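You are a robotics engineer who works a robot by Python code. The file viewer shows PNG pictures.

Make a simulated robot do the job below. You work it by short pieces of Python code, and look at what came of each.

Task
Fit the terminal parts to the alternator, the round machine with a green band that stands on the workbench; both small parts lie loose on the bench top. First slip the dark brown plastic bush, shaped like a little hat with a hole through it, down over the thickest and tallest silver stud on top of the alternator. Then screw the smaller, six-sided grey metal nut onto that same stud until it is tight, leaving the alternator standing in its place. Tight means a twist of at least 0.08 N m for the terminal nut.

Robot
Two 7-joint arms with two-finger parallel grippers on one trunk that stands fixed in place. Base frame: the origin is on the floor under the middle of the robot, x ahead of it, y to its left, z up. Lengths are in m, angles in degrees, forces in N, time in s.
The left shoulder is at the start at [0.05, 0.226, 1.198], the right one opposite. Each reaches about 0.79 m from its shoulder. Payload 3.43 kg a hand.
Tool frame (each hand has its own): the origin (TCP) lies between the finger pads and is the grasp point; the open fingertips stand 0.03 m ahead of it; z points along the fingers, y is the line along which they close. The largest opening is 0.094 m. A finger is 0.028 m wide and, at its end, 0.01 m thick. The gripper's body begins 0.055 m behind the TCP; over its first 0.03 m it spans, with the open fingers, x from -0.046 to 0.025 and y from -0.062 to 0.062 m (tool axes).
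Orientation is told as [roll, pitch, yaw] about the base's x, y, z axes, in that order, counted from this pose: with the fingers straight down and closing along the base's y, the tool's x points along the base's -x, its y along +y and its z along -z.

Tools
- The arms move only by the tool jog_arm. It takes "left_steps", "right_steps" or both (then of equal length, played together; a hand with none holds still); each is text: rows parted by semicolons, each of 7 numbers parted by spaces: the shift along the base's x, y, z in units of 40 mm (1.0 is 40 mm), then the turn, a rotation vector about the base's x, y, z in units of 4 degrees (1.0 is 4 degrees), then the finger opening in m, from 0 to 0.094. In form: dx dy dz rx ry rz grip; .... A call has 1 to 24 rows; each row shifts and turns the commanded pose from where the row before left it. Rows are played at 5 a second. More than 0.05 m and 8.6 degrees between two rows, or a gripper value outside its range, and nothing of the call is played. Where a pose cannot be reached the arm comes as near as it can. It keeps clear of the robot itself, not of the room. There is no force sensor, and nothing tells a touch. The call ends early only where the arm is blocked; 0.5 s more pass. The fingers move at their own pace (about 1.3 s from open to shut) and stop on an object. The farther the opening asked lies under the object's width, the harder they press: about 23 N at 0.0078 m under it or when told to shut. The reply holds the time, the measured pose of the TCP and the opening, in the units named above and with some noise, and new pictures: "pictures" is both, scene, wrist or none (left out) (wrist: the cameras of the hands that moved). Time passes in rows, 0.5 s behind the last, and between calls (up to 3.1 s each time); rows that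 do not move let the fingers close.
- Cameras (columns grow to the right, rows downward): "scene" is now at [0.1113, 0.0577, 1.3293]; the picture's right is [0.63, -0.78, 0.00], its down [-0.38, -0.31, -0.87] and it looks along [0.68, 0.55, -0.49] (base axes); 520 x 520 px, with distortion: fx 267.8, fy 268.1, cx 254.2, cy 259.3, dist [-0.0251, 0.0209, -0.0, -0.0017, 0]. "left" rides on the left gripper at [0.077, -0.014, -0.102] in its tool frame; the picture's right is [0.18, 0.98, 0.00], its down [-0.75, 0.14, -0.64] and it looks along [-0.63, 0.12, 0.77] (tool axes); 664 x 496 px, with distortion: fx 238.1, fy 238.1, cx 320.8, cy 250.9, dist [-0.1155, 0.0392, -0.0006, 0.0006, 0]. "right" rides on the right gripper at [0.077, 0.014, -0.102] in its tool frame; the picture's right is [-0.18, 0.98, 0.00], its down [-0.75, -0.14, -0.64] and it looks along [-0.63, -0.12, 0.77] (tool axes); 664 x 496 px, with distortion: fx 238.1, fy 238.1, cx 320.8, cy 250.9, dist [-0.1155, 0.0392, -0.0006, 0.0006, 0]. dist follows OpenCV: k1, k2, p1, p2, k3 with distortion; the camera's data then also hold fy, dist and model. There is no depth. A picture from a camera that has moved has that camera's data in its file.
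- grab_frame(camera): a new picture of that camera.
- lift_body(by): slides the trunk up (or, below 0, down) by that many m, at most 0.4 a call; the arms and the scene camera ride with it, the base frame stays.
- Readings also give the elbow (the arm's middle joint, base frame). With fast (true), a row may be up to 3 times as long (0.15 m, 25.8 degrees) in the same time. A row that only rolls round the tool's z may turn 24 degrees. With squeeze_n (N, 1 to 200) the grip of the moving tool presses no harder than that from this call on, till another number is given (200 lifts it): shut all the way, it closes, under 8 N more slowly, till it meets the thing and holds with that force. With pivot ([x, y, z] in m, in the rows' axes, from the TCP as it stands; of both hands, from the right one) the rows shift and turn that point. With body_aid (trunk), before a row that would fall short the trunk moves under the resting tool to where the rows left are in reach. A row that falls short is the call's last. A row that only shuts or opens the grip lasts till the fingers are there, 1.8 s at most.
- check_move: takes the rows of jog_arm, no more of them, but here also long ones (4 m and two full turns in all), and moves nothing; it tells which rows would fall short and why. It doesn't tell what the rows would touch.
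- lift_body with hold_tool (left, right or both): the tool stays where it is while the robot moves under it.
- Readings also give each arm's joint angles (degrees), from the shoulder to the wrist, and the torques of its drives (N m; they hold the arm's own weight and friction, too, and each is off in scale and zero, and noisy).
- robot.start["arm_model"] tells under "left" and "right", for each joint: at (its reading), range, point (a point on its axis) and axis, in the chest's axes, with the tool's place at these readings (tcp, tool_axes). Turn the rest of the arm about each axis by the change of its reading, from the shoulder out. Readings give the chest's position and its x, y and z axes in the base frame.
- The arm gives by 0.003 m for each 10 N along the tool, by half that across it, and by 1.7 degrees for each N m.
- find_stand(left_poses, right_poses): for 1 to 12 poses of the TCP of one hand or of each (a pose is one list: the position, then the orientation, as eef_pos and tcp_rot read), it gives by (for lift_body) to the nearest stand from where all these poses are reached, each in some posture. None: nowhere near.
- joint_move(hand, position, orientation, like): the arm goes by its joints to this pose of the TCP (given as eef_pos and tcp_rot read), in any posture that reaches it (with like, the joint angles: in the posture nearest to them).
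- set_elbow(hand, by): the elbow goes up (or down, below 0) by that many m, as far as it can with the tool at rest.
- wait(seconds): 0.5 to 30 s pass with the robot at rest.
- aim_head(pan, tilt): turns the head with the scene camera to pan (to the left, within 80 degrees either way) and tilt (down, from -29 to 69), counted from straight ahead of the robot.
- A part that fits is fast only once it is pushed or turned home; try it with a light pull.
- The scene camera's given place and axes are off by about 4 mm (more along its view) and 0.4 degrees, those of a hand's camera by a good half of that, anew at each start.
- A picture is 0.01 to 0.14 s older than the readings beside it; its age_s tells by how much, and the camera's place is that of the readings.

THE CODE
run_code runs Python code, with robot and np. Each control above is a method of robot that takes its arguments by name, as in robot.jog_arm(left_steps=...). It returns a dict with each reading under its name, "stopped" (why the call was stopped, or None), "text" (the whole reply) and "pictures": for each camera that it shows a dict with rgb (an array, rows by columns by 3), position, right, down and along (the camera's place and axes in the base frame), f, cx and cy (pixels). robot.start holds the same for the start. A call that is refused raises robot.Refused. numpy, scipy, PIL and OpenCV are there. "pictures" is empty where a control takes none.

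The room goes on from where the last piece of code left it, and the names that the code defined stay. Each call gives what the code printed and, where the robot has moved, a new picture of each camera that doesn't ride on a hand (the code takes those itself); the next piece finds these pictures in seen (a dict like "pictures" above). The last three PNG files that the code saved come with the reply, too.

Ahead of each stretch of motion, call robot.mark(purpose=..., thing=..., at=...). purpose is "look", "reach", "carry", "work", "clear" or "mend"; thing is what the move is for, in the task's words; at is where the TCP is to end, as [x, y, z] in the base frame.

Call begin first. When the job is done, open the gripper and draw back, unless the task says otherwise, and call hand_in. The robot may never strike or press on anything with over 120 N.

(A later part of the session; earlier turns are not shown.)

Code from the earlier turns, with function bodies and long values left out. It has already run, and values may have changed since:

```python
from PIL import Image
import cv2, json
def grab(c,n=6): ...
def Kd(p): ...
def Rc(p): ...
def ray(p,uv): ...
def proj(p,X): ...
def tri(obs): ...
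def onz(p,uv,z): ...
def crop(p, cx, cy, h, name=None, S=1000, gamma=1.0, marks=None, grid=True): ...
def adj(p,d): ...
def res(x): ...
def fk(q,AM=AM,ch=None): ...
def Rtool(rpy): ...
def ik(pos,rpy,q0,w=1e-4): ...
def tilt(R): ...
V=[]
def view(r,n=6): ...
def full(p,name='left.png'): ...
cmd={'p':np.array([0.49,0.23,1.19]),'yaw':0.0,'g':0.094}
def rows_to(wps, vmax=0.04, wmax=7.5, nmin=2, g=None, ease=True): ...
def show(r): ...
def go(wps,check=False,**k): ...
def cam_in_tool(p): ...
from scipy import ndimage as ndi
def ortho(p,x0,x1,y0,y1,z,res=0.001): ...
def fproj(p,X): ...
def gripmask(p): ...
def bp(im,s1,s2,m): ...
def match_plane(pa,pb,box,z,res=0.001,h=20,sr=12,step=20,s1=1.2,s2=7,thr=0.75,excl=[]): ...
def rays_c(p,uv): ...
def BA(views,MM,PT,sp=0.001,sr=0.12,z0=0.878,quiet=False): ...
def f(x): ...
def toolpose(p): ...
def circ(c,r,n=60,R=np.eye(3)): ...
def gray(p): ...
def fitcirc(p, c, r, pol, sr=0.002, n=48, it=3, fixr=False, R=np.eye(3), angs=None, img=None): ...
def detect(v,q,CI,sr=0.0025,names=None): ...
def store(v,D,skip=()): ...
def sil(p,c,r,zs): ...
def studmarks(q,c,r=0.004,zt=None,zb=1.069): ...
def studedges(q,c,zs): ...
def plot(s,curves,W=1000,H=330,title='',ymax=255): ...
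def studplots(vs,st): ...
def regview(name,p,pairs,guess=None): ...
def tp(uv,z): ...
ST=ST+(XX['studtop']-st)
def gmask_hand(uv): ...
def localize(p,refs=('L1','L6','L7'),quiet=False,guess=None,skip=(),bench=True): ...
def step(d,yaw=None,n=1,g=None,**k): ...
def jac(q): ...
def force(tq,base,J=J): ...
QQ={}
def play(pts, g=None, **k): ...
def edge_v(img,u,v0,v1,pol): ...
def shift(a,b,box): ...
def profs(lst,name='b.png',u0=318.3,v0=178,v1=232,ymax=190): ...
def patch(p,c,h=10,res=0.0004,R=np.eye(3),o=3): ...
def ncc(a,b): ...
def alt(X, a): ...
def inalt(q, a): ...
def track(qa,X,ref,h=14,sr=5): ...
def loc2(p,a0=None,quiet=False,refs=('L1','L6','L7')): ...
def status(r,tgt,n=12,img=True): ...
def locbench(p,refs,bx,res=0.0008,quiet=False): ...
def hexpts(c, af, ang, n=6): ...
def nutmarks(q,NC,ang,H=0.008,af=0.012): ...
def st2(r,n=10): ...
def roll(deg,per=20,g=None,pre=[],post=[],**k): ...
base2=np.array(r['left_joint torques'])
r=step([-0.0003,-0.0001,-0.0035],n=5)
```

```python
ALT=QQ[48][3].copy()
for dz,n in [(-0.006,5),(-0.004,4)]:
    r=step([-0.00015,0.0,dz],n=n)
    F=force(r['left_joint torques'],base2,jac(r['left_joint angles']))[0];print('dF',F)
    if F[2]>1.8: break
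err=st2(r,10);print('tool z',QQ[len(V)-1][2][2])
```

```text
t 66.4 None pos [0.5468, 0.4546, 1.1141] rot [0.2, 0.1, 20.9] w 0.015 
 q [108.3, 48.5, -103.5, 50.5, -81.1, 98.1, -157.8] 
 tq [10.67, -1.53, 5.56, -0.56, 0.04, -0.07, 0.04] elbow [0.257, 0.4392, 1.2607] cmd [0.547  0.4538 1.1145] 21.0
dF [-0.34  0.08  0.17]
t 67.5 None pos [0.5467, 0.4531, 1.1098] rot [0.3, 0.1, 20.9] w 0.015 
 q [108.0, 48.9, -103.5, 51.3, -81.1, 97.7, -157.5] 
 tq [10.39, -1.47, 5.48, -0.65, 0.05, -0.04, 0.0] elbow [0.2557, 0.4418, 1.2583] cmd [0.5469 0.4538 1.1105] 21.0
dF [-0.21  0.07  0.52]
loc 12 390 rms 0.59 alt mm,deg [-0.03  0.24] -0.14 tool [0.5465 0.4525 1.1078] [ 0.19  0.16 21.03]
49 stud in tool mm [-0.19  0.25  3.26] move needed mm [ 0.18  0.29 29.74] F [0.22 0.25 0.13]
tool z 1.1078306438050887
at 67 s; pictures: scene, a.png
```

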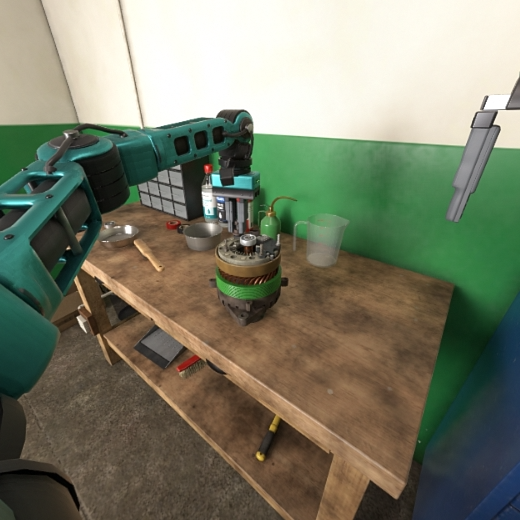

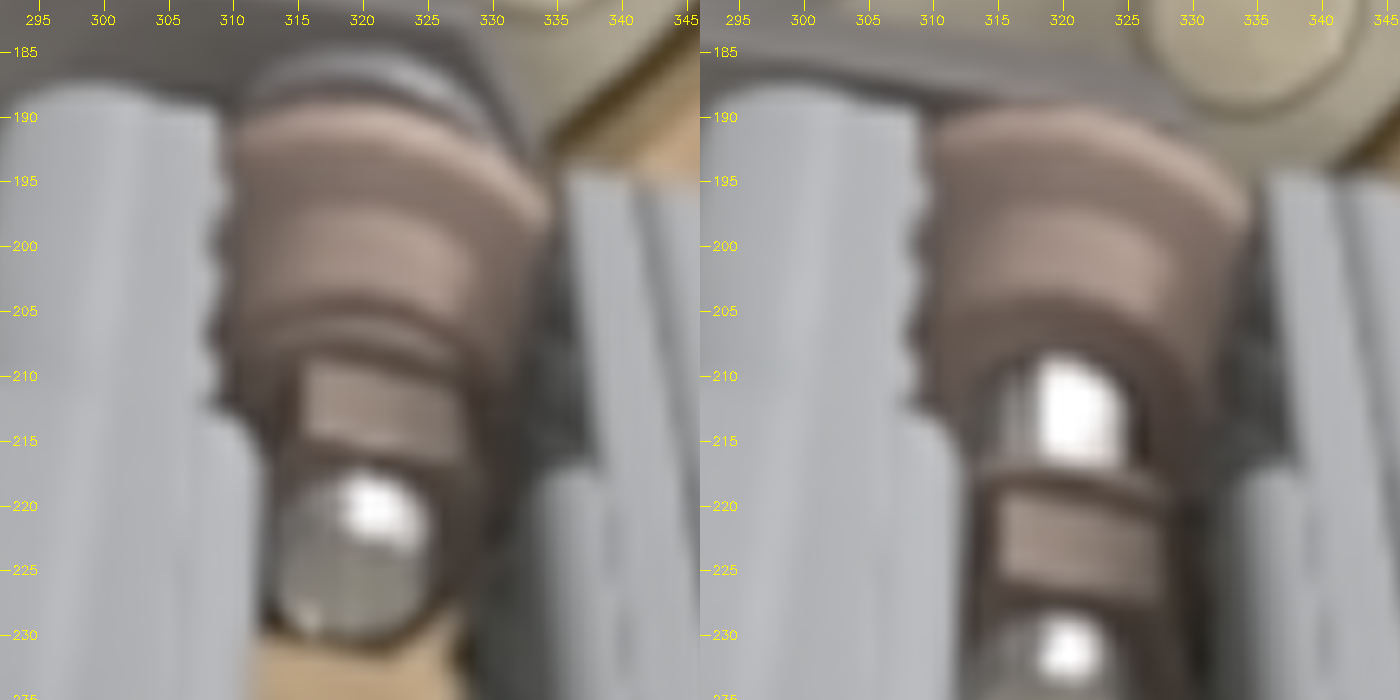

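```python
ALT=QQ[49][3].copy()
r=step([0.0001,0.0,-0.0098],n=5)
print('dF',force(r['left_joint torques'],base2,jac(r['left_joint angles']))[0])
err=st2(r,10);print('tool z',QQ[len(V)-1][2][2])
ims=[]
for i in (38,39,40,41,42,43):
    q,Rt,t,a=QQ[i];s=alt(ST,a)[0];z=1.1025+(0.0019 if i==38 else 0)
    im=ortho(q,s[0]-0.012,s[0]+0.012,s[1]-0.012,s[1]+0.012,z,0.00005)[0][:480,:480]
    im=(np.clip(im/220,0,1)**0.65*255).astype(np.uint8).copy()
    for P_ in hexpts([0,0,0],0.012,18.1+np.degrees(a[2]),4): cv2.circle(im,(int(240+P_[1]/0.00005),int(240+P_[0]/0.00005)),2,(255,0,255),-1)
    ims.append(im)
Image.fromarray(np.vstack([np.hstack(ims[:3]),np.hstack(ims[3:])])).save('b.png')
```

```text
t 68.6 None pos [0.5461, 0.454, 1.1021] rot [0.3, 0.0, 21.0] w 0.015 
 q [107.5, 49.4, -105.0, 52.4, -80.3, 95.8, -157.1] 
 tq [9.28, -1.85, 5.21, -0.39, 0.17, -0.19, 0.03] elbow [0.254, 0.4444, 1.2571] cmd [0.547  0.4538 1.1007] 21.0
dF [-0.86  0.66  2.73]
loc 11 381 rms 0.52 alt mm,deg [0.02 0.24] -0.11 tool [0.5465 0.4525 1.0993] [ 0.19  0.13 21.05]
50 stud in tool mm [-0.25  0.27 -5.28] move needed mm [ 0.25  0.3  38.28] F [-0.43  0.85  2.35]
tool z 1.099284356208769
at 69 s; pictures: scene, a.png, b.png
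```

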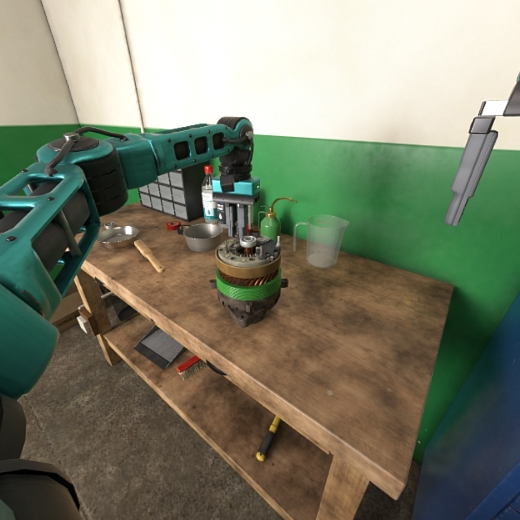

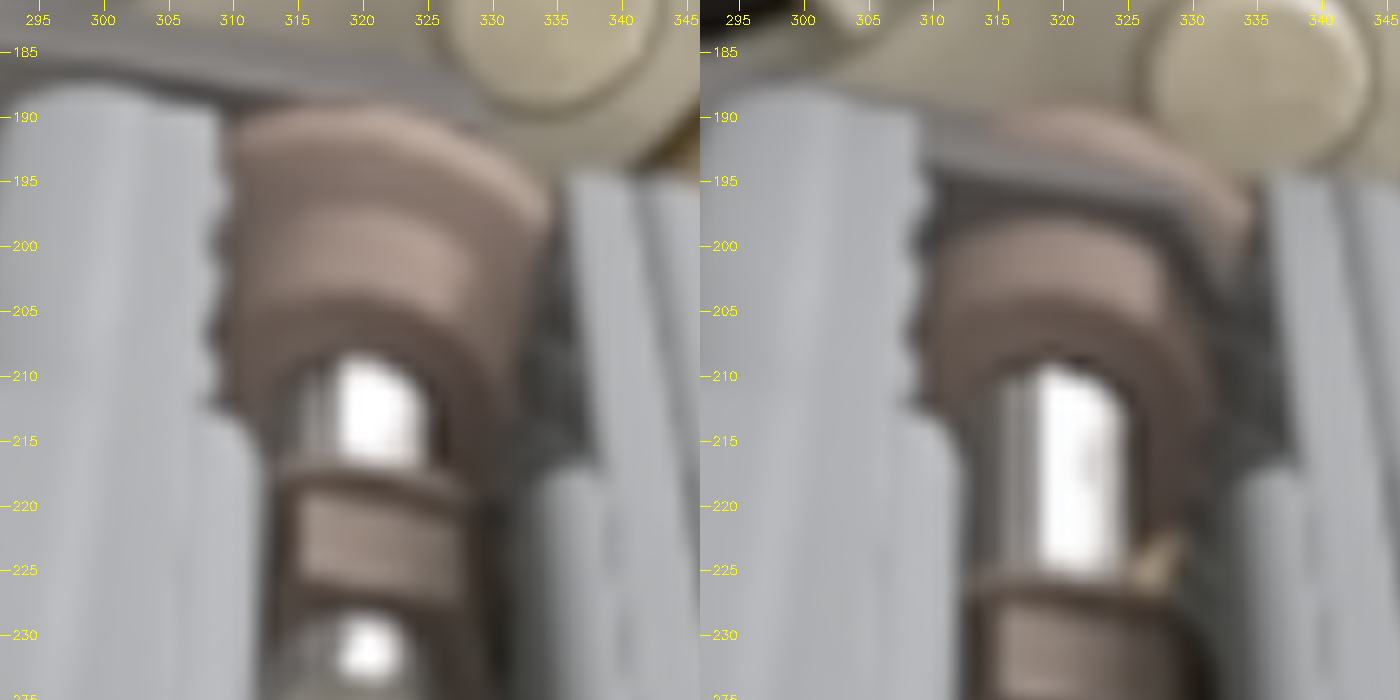

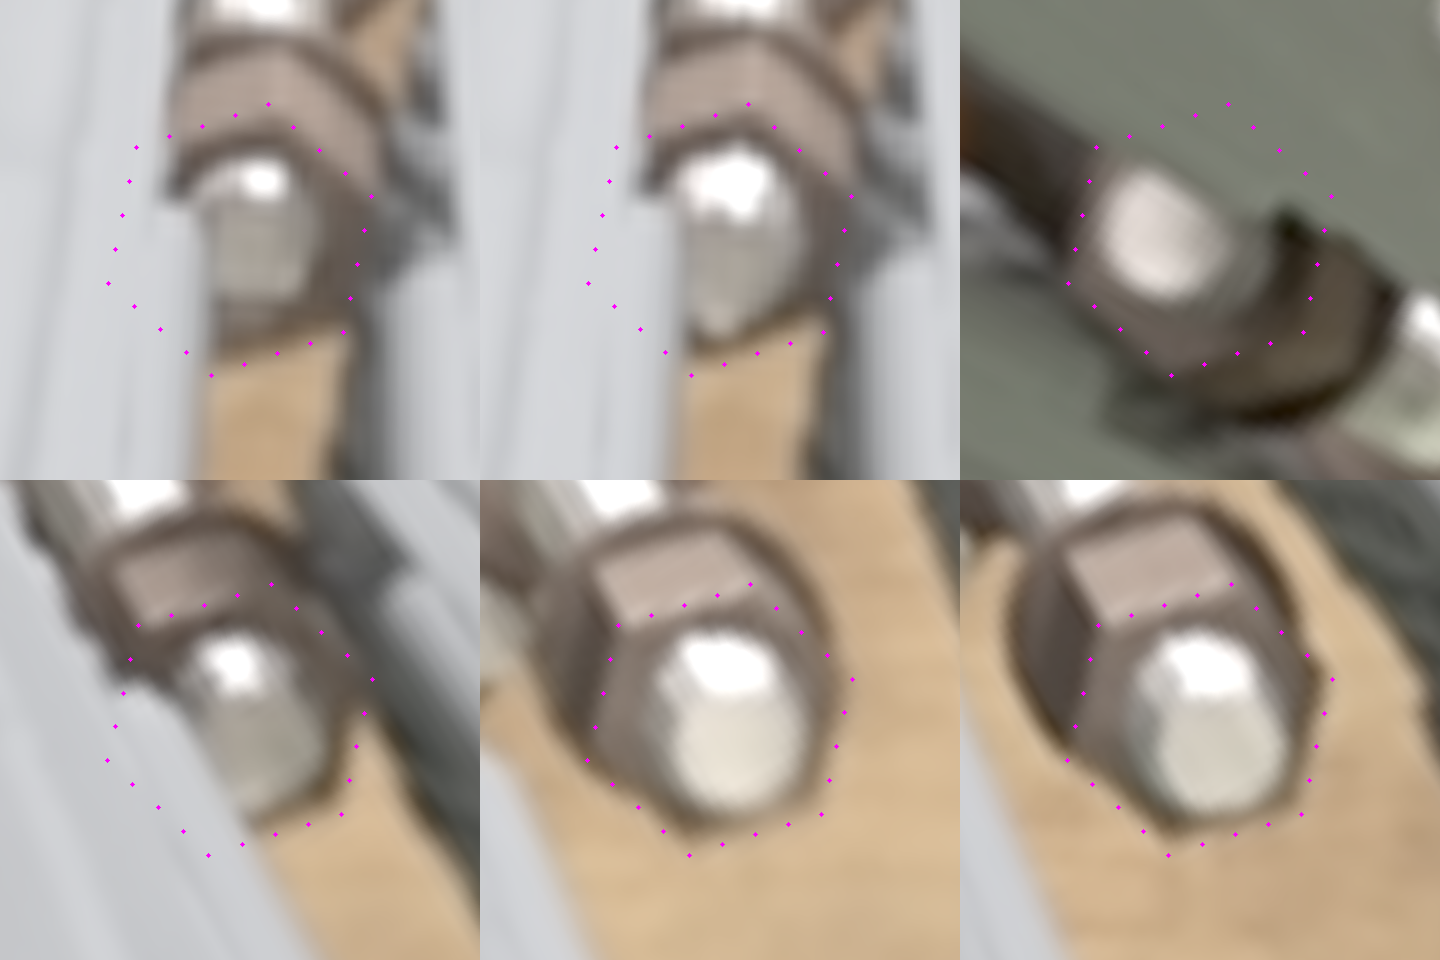

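```python
ALT=QQ[50][3].copy()
robot.mark(purpose="reach",thing="six-sided grey metal nut",at=[0.5472,0.4540,1.1305])
x0,y0,z0=cmd['p'];pts=[[x0,y0,z0+0.001,21],[x0,y0,z0+0.001,21],[x0,y0,z0+0.004,23]]
for k in range(1,12):
    s_=k/11;pts.append([x0+0.0002*s_,y0+0.0002*s_,z0+0.004+(1.1305-z0-0.004)*min(1,s_*1.2),23+88*s_])
r=play(pts,g=0.025,squeeze_n=200)
base3=np.array(r['left_joint torques'])
err=st2(r,12);print('tool z',QQ[len(V)-1][2][2])
def nutview(idx,name='b.png',z=1.1025,ang=21.0):
    ims=[]
    for i in idx:
        q,Rt,t,a=QQ[i];s=alt(ST,a)[0]
        im=ortho(q,s[0]-0.012,s[0]+0.012,s[1]-0.012,s[1]+0.012,z,0.00005)[0][:480,:480]
        im=(np.clip(im/220,0,1)**0.65*255).astype(np.uint8).copy()
        for P_ in hexpts([0,0,0],0.012,ang+np.degrees(a[2]),4): cv2.circle(im,(int(240+P_[1]/0.00005),int(240+P_[0]/0.00005)),2,(255,0,255),-1)
        ims.append(im)
    Image.fromarray(np.hstack(ims)).save(name)
nutview([43,51])
```

```text
t 72.3 None pos [0.5461, 0.4542, 1.1299] rot [0.1, 0.0, 111.1] w 0.0251 
 q [112.1, 47.4, -108.5, 49.3, -77.5, 98.2, -68.4] 
 tq [10.31, -2.61, 5.4, -1.1, 0.11, -0.1, 0.03] elbow [0.2548, 0.435, 1.2721] cmd [0.5472 0.454  1.1305] 111.0
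loc 15 180 rms 0.11 alt mm,deg [-0.05 -0.01] -0.31 tool [0.5458 0.4524 1.1272] [8.0000e-02 1.2000e-01 1.1125e+02]
51 stud in tool mm [ 0.22 -0.93 22.64] move needed mm [ 0.9   0.14 10.36] F [-0.11  0.39  0.31]
tool z 1.1272076345313113
at 72 s; pictures: scene, a.png, b.png
```

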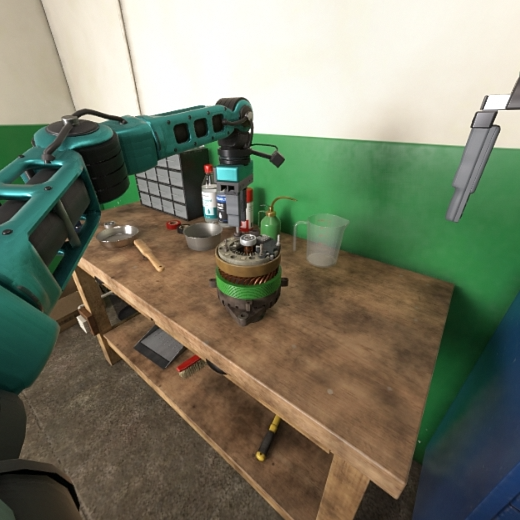

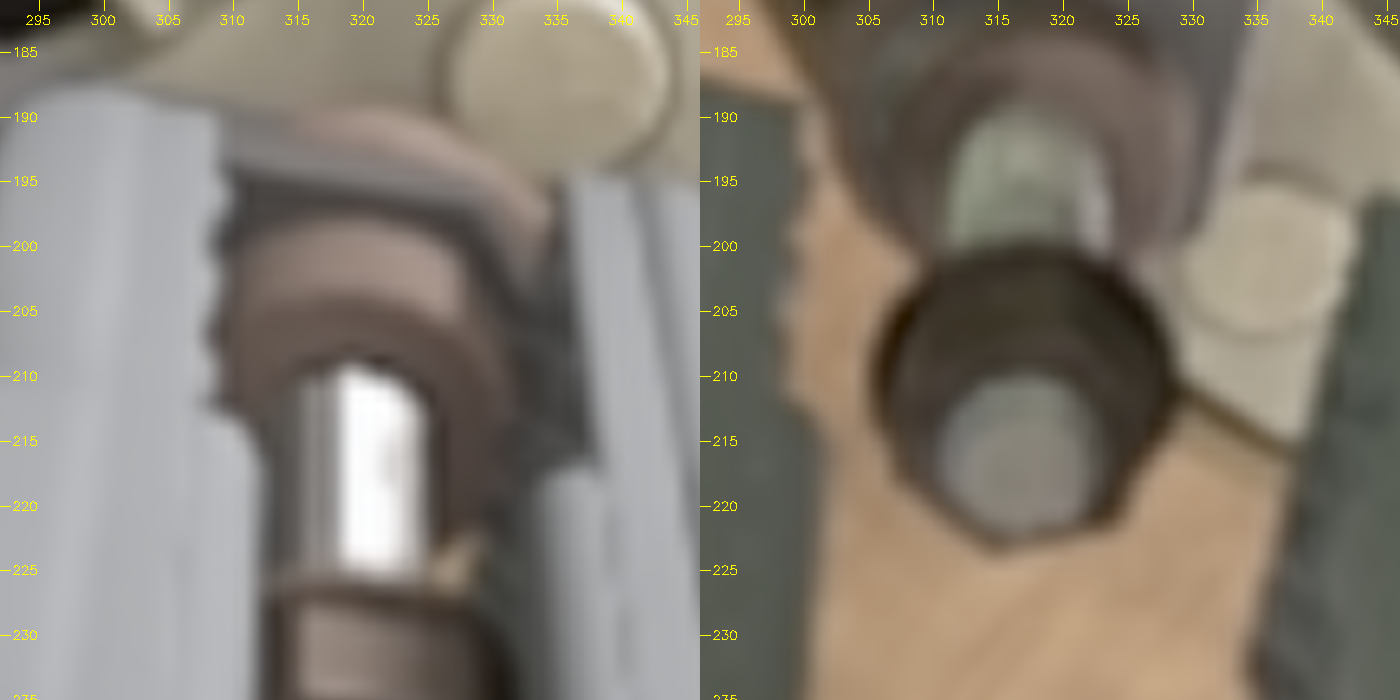

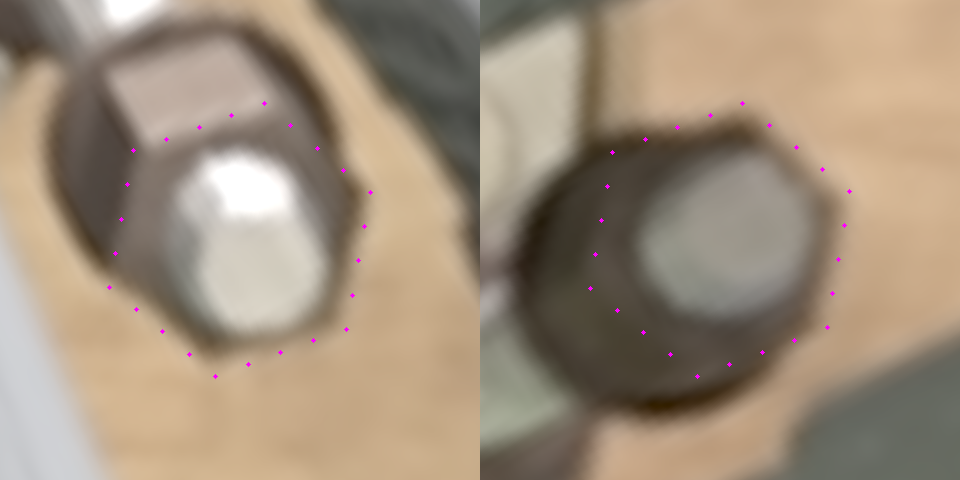

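```python
ALT=QQ[51][3].copy()
robot.mark(purpose="work",thing="six-sided grey metal nut",at=[0.5477,0.4541,1.1305])
d=np.array([0.0005,0.0001,0.0]);cmd['p']=cmd['p']+d
r=robot.jog_arm(left_steps="%.5f %.5f 0 0 0 0 0.02; 0 0 0 0 0 0 0; 0 0 0 0 0 0 0"%tuple(d[:2]/0.04));cmd['g']=0.0;show(r)
err=st2(r,12)
r=roll(-15,per=3)
err=st2(r,12);nutview([51,52,53])
```

```text
t 73.4 None pos [0.5469, 0.454, 1.1297] rot [0.1, 0.0, 111.0] w 0.0113 
 q [112.0, 47.1, -108.5, 48.8, -77.5, 98.3, -68.8] 
 tq [10.9, -1.98, 5.29, -1.06, -0.07, -0.22, 0.06] elbow [0.2554, 0.4342, 1.2715] cmd [0.5477 0.4541 1.1305] 111.0
loc 15 200 rms 0.11 alt mm,deg [-0.04  0.02] -0.38 tool [0.5465 0.4528 1.1271] [  0.13   0.14 111.19]
52 stud in tool mm [ 0.41 -0.19 22.54] move needed mm [ 0.3  -0.3  10.46] F [-0.6  -0.37  0.06]
t 74.7 None pos [0.5469, 0.4533, 1.1299] rot [-0.3, 0.2, 96.5] w 0.0112 
 q [111.6, 47.5, -107.4, 49.3, -78.2, 98.2, -83.0] 
 tq [9.91, -1.52, 4.98, -0.85, 0.0, 0.8, -0.11] elbow [0.2536, 0.4367, 1.2737] cmd [0.5477 0.4541 1.1305] 96.0
loc 15 156 rms 0.33 alt mm,deg [-0.34 -0.18] -1.56 tool [0.5471 0.4526 1.1272] [-0.35  0.29 96.8 ]
53 stud in tool mm [ 0.79 -0.28 22.63] move needed mm [ 0.25 -0.71 10.37] F [3.86 0.04 0.12]
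at 75 s; pictures: scene, a.png, b.png
```

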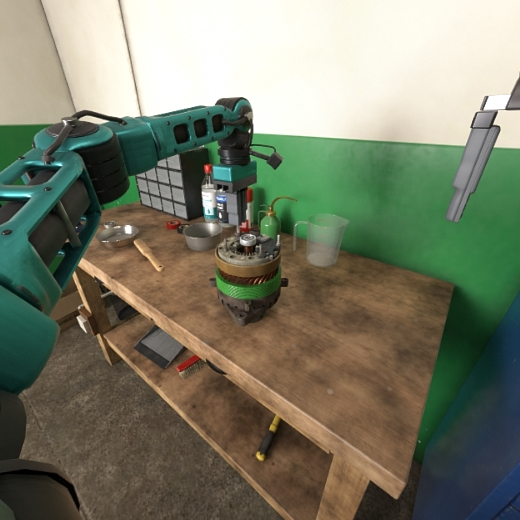

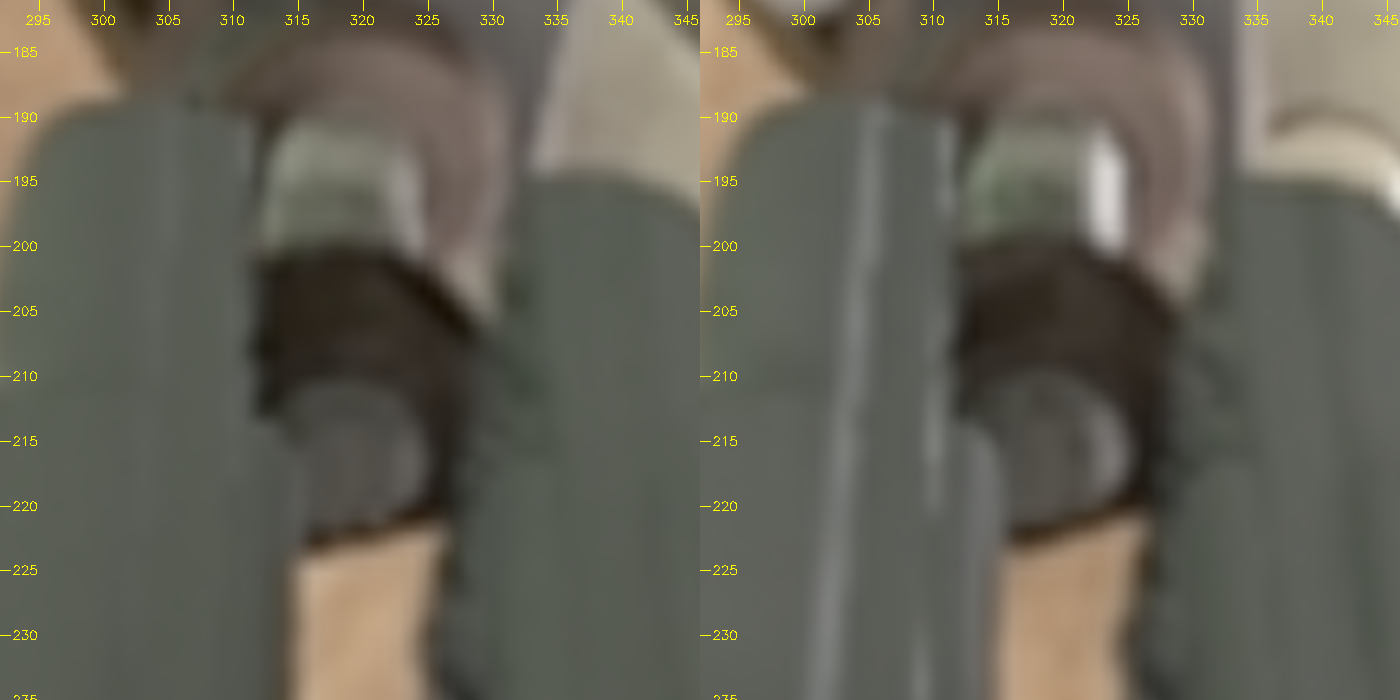

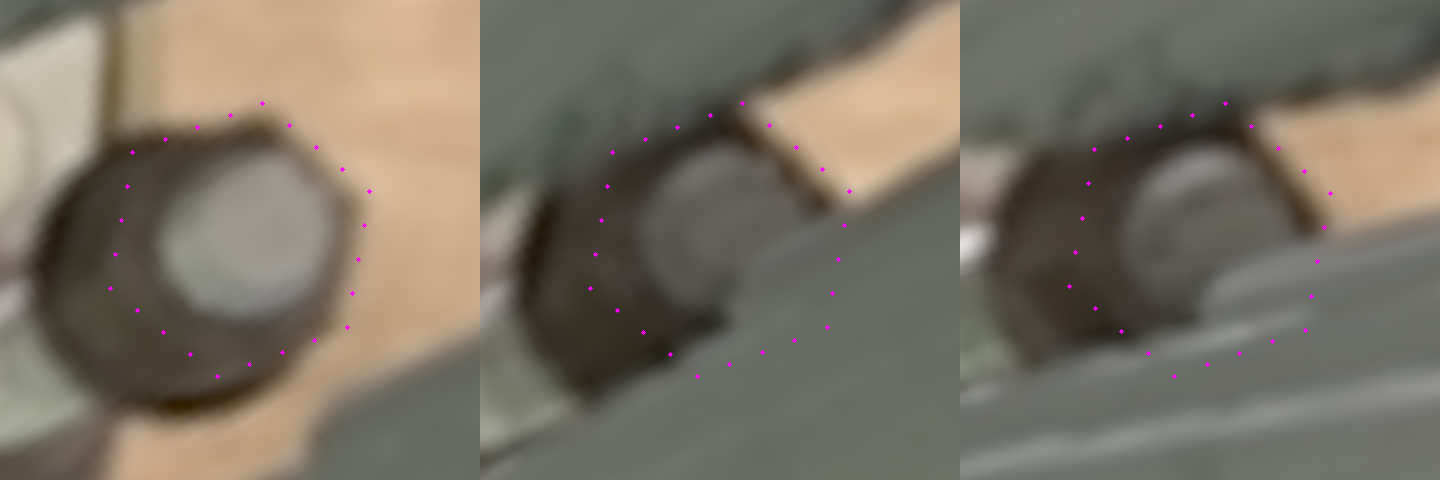

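```python
ALT=QQ[53][3].copy()
def faredge(i):
    # direction of the nut's far flat in the world, from the edge against the bench
    q,Rt,t,a=QQ[i];g=gray(V[i]);pts=[]
    for u in np.arange(317.5,324.1,0.5):
        vv=np.linspace(218,229,111);I=ndi.map_coordinates(g,[vv,np.full(111,u)],order=3);G=np.gradient(I);w=np.clip(G-0.6*G.max(),0,None);pts.append(onz(q,(u,(w*vv).sum()/w.sum()),1.1025))
    pts=np.array(pts)[:,:2];d=np.linalg.svd(pts-pts.mean(0))[2][0]
    return round((np.degrees(np.arctan2(d[1],d[0]))+90-np.degrees(a[2]))%60,1)
r=roll(6,per=3)
err=st2(r,12);nutview([52,53,54]);print([faredge(i) for i in (38,39,52,53,54)])
```

```text
t 75.5 None pos [0.5474, 0.4538, 1.1311] rot [0.2, -0.1, 101.8] w 0.0112 
 q [111.5, 47.1, -107.5, 48.6, -78.2, 98.7, -78.0] 
 tq [10.3, -3.07, 5.61, -0.89, 0.39, -0.24, 0.07] elbow [0.2577, 0.4326, 1.2737] cmd [0.5477 0.4541 1.1305] 102.0
loc 15 165 rms 0.36 alt mm,deg [-0.18 -0.18] -0.34 tool [0.5464 0.4529 1.127 ] [1.5000e-01 7.0000e-02 1.0201e+02]
54 stud in tool mm [ 0.63 -0.22 22.46] move needed mm [ 0.32 -0.56 10.54] F [-0.71  1.56  0.54]
[np.float64(17.7), np.float64(22.2), np.float64(18.4), np.float64(9.4), np.float64(10.5)]
at 75 s; pictures: scene, a.png, b.png
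```

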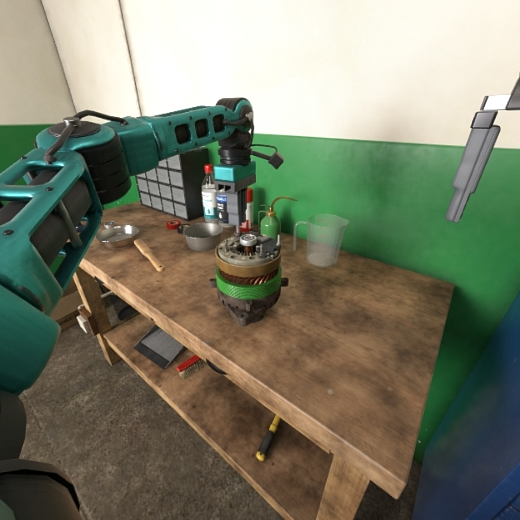

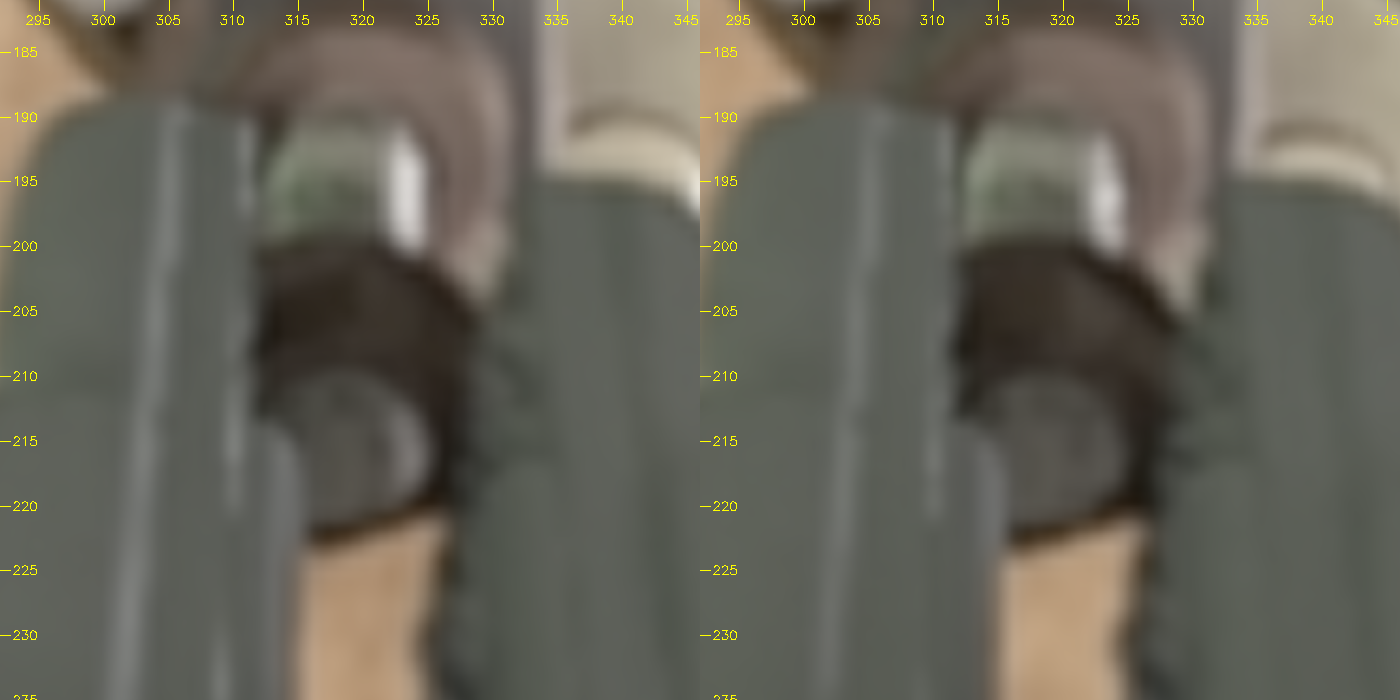

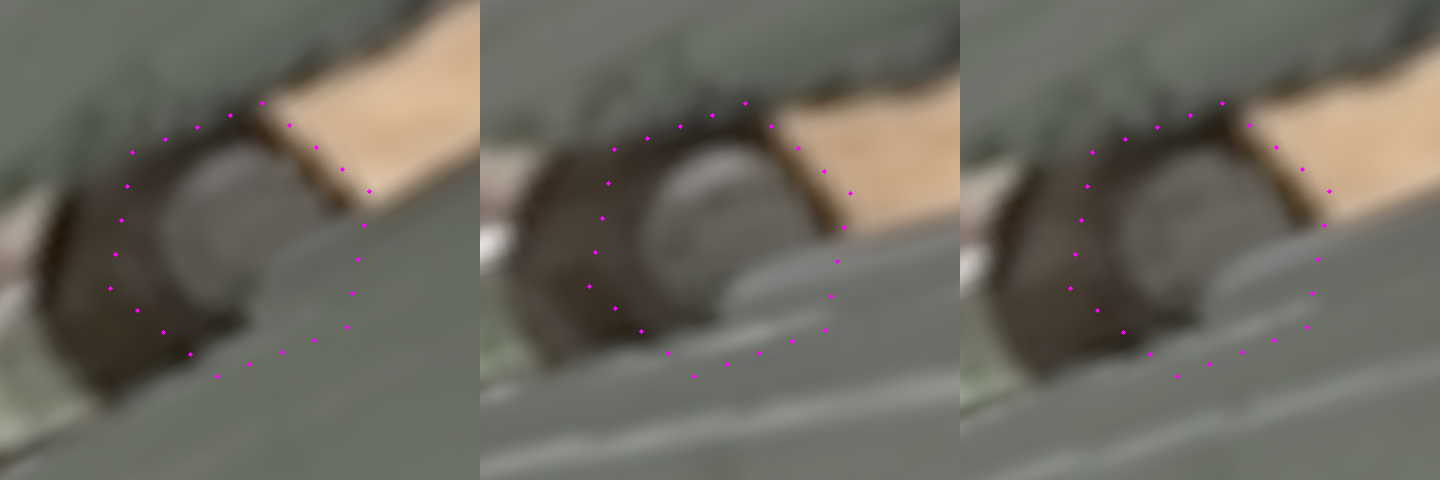

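```python
ALT=QQ[54][3].copy()
robot.mark(purpose="mend",thing="six-sided grey metal nut",at=[0.5477,0.4541,1.1305])
r=roll(35,per=5)
err=st2(r,12);nutview([53,54,55]);print([faredge(i) for i in (54,55)])
```

```text
t 77.2 None pos [0.5477, 0.4537, 1.1291] rot [0.0, -0.2, 136.5] w 0.0128 
 q [111.6, 47.2, -107.7, 48.9, -78.0, 98.6, -43.2] 
 tq [11.39, -2.46, 5.16, -1.1, -0.31, -0.55, 0.14] elbow [0.2546, 0.4372, 1.2719] cmd [0.5477 0.4541 1.1305] 137.0
loc 13 290 rms 0.19 alt mm,deg [ 0.1  -0.18] 1.55 tool [0.5462 0.452  1.127 ] [1.8000e-01 1.2000e-01 1.3666e+02]
55 stud in tool mm [-1.6  -0.15 22.43] move needed mm [-1.09  1.21 10.56] F [-2.08 -1.27  0.04]
[np.float64(10.5), np.float64(40.2)]
at 77 s; pictures: scene, a.png, b.png
```

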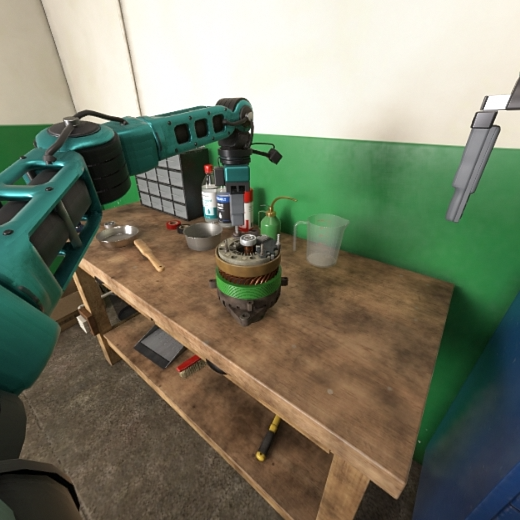

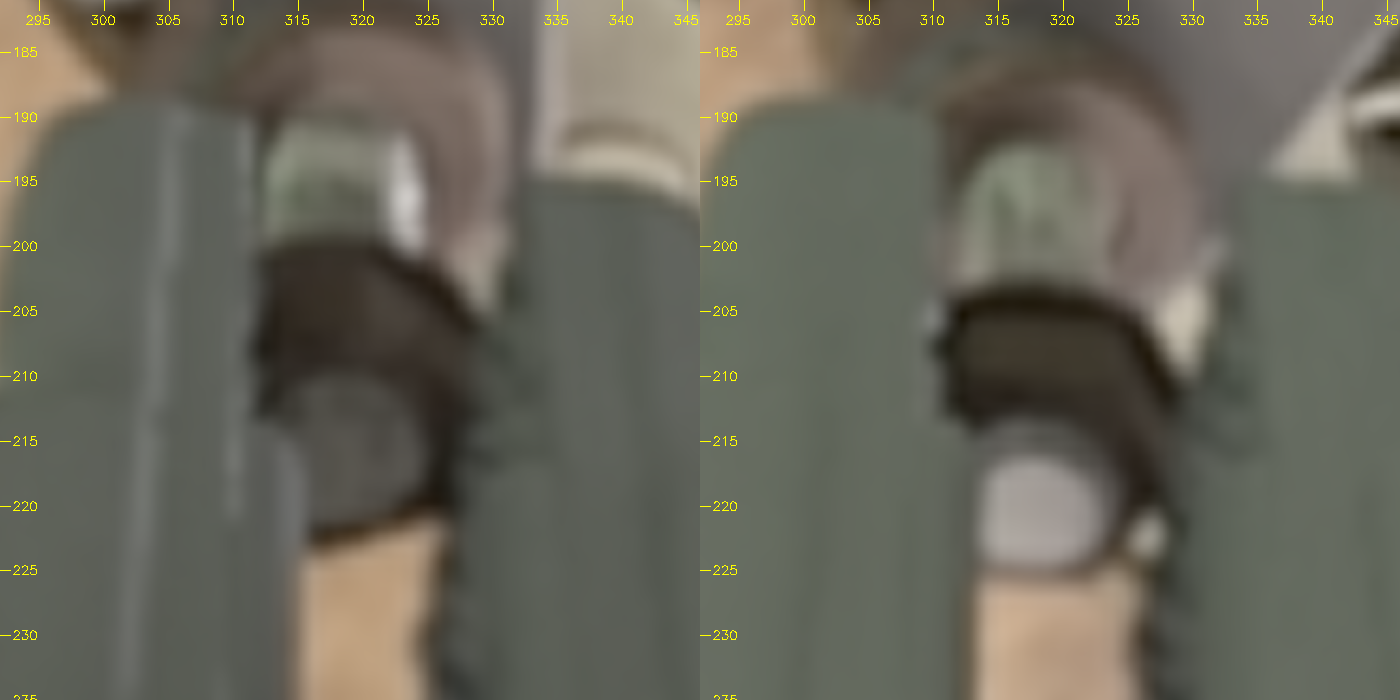

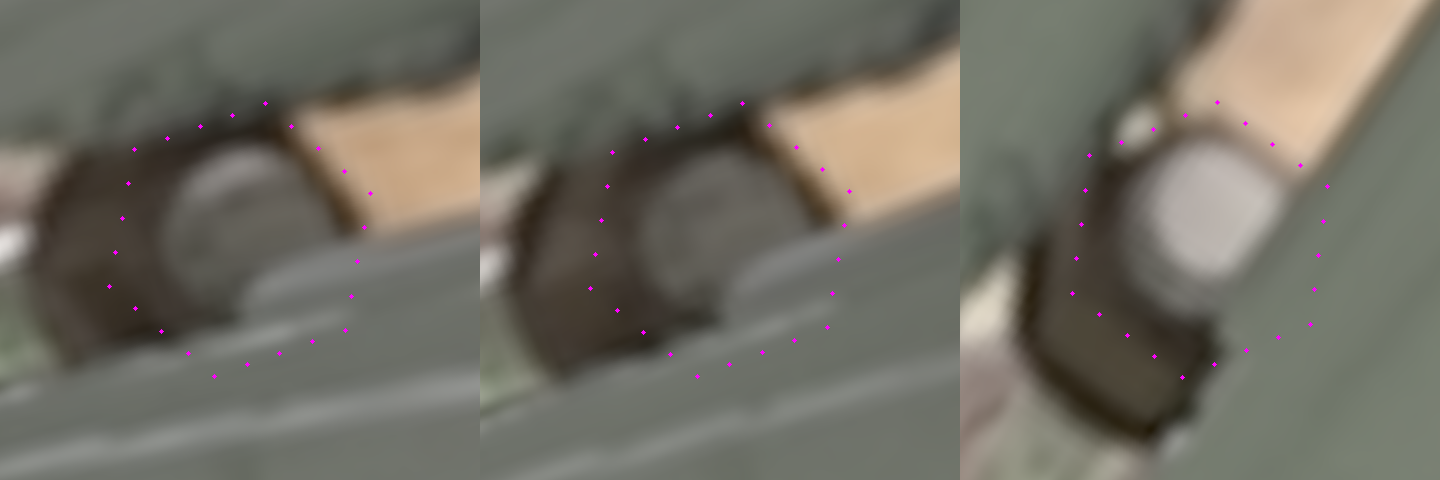

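```python
ALT=QQ[55][3].copy()
pts=[[*cmd['p'],137]]*2+[[*cmd['p'],137-82*k/10] for k in range(1,11)]
r=play(pts,g=0.024)
err=st2(r,16);nutview([51,55,56],ang=21)
crop(V[-1],318,212,18,'c.png',gamma=0.6)
```

```text
t 80.2 None pos [0.5477, 0.4532, 1.13] rot [-0.2, -0.2, 54.9] w 0.0237 
 q [110.2, 47.8, -104.5, 49.4, -80.3, 99.1, -124.3] 
 tq [10.68, -1.75, 5.48, -0.62, -0.01, 0.03, 0.0] elbow [0.2551, 0.4361, 1.2692] cmd [0.5477 0.4541 1.1305] 55.0
loc 15 189 rms 0.38 alt mm,deg [-0.45  0.26] 1.67 tool [0.547  0.4528 1.128 ] [-0.18 -0.07 55.22]
56 stud in tool mm [ 0.78  2.65 23.43] move needed mm [-2.69  0.91  9.56] F [ 0.5   0.08 -0.26]
at 80 s; pictures: scene, a.png, b.png, c.png
```

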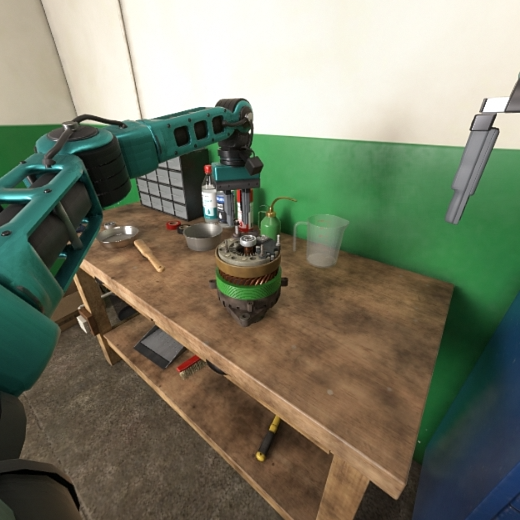

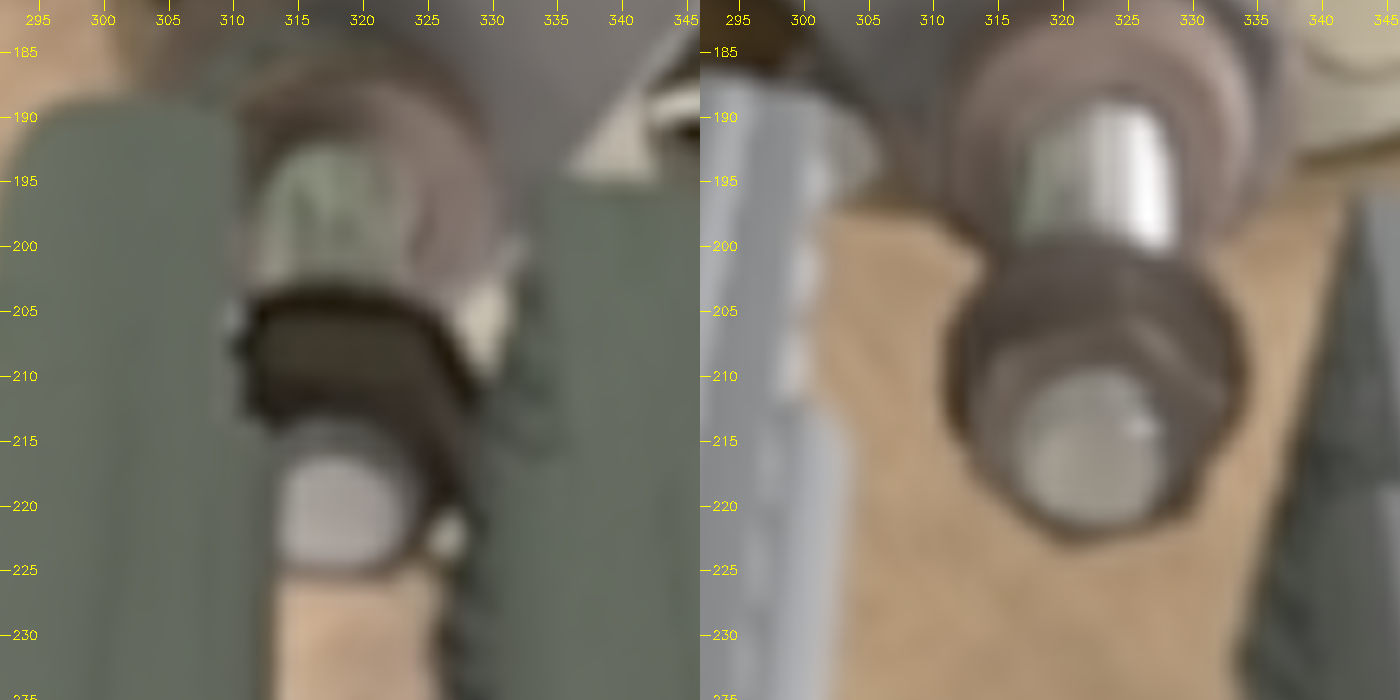

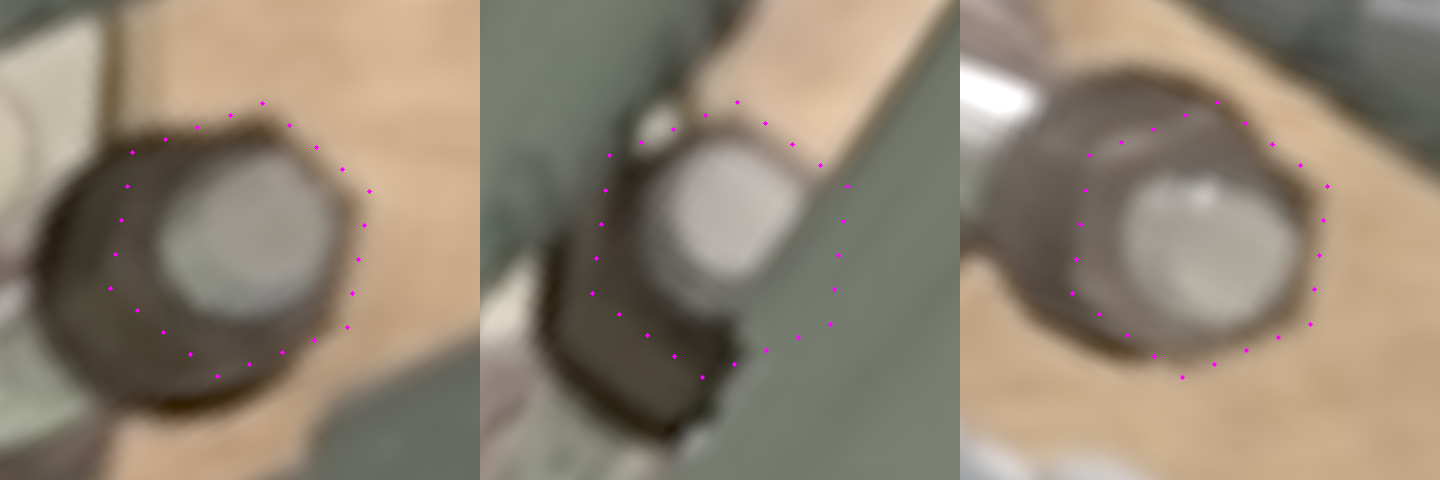

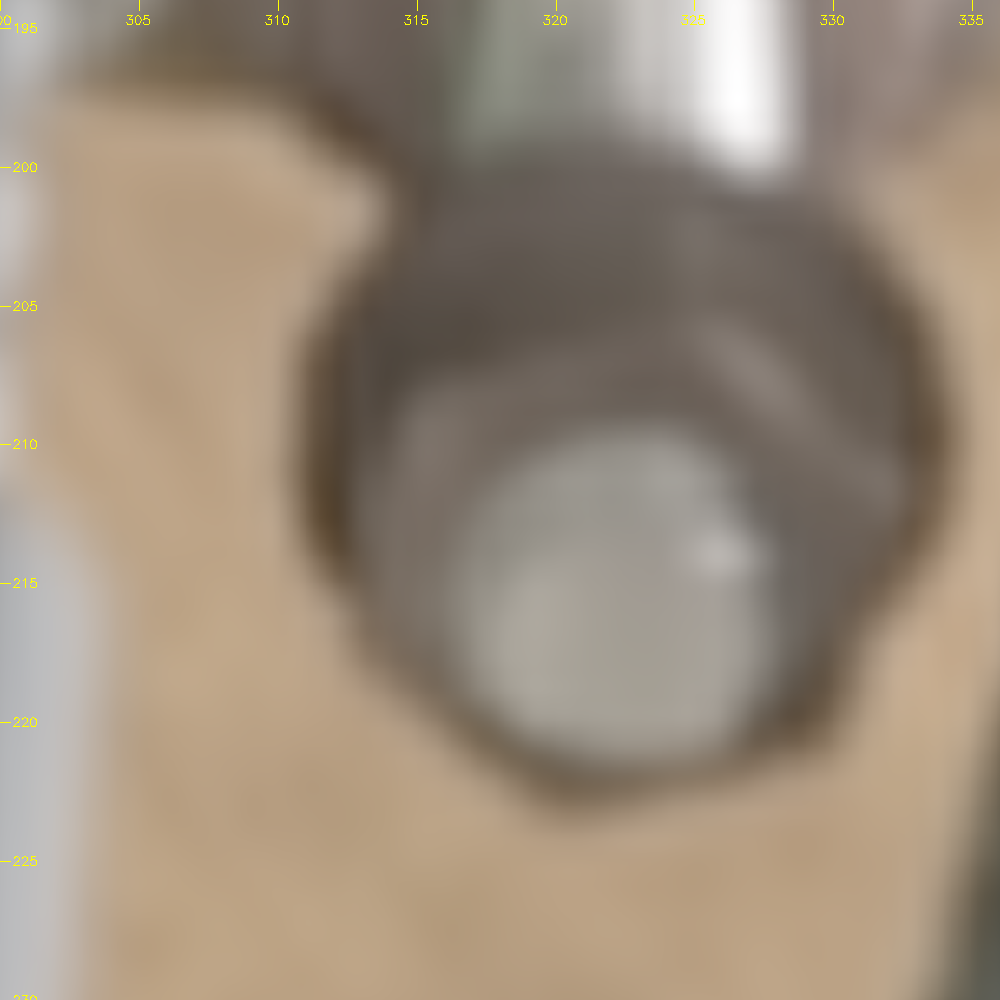

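```python
print(cmd)
from PIL import Image
p=robot.grab_frame(camera='left')['pictures']['left']
Image.fromarray(p['rgb']).resize((1328,992),Image.LANCZOS).save('a.png')
s=robot.grab_frame(camera='scene')['pictures']['scene']
Image.fromarray(s['rgb']).resize((1040,1040),Image.LANCZOS).save('b.png')
```

```text
{'p': array([0.54768869, 0.45409124, 1.1305    ]), 'yaw': np.float64(55.0), 'g': 0.024}
at 80 s; pictures: a.png, b.png
```

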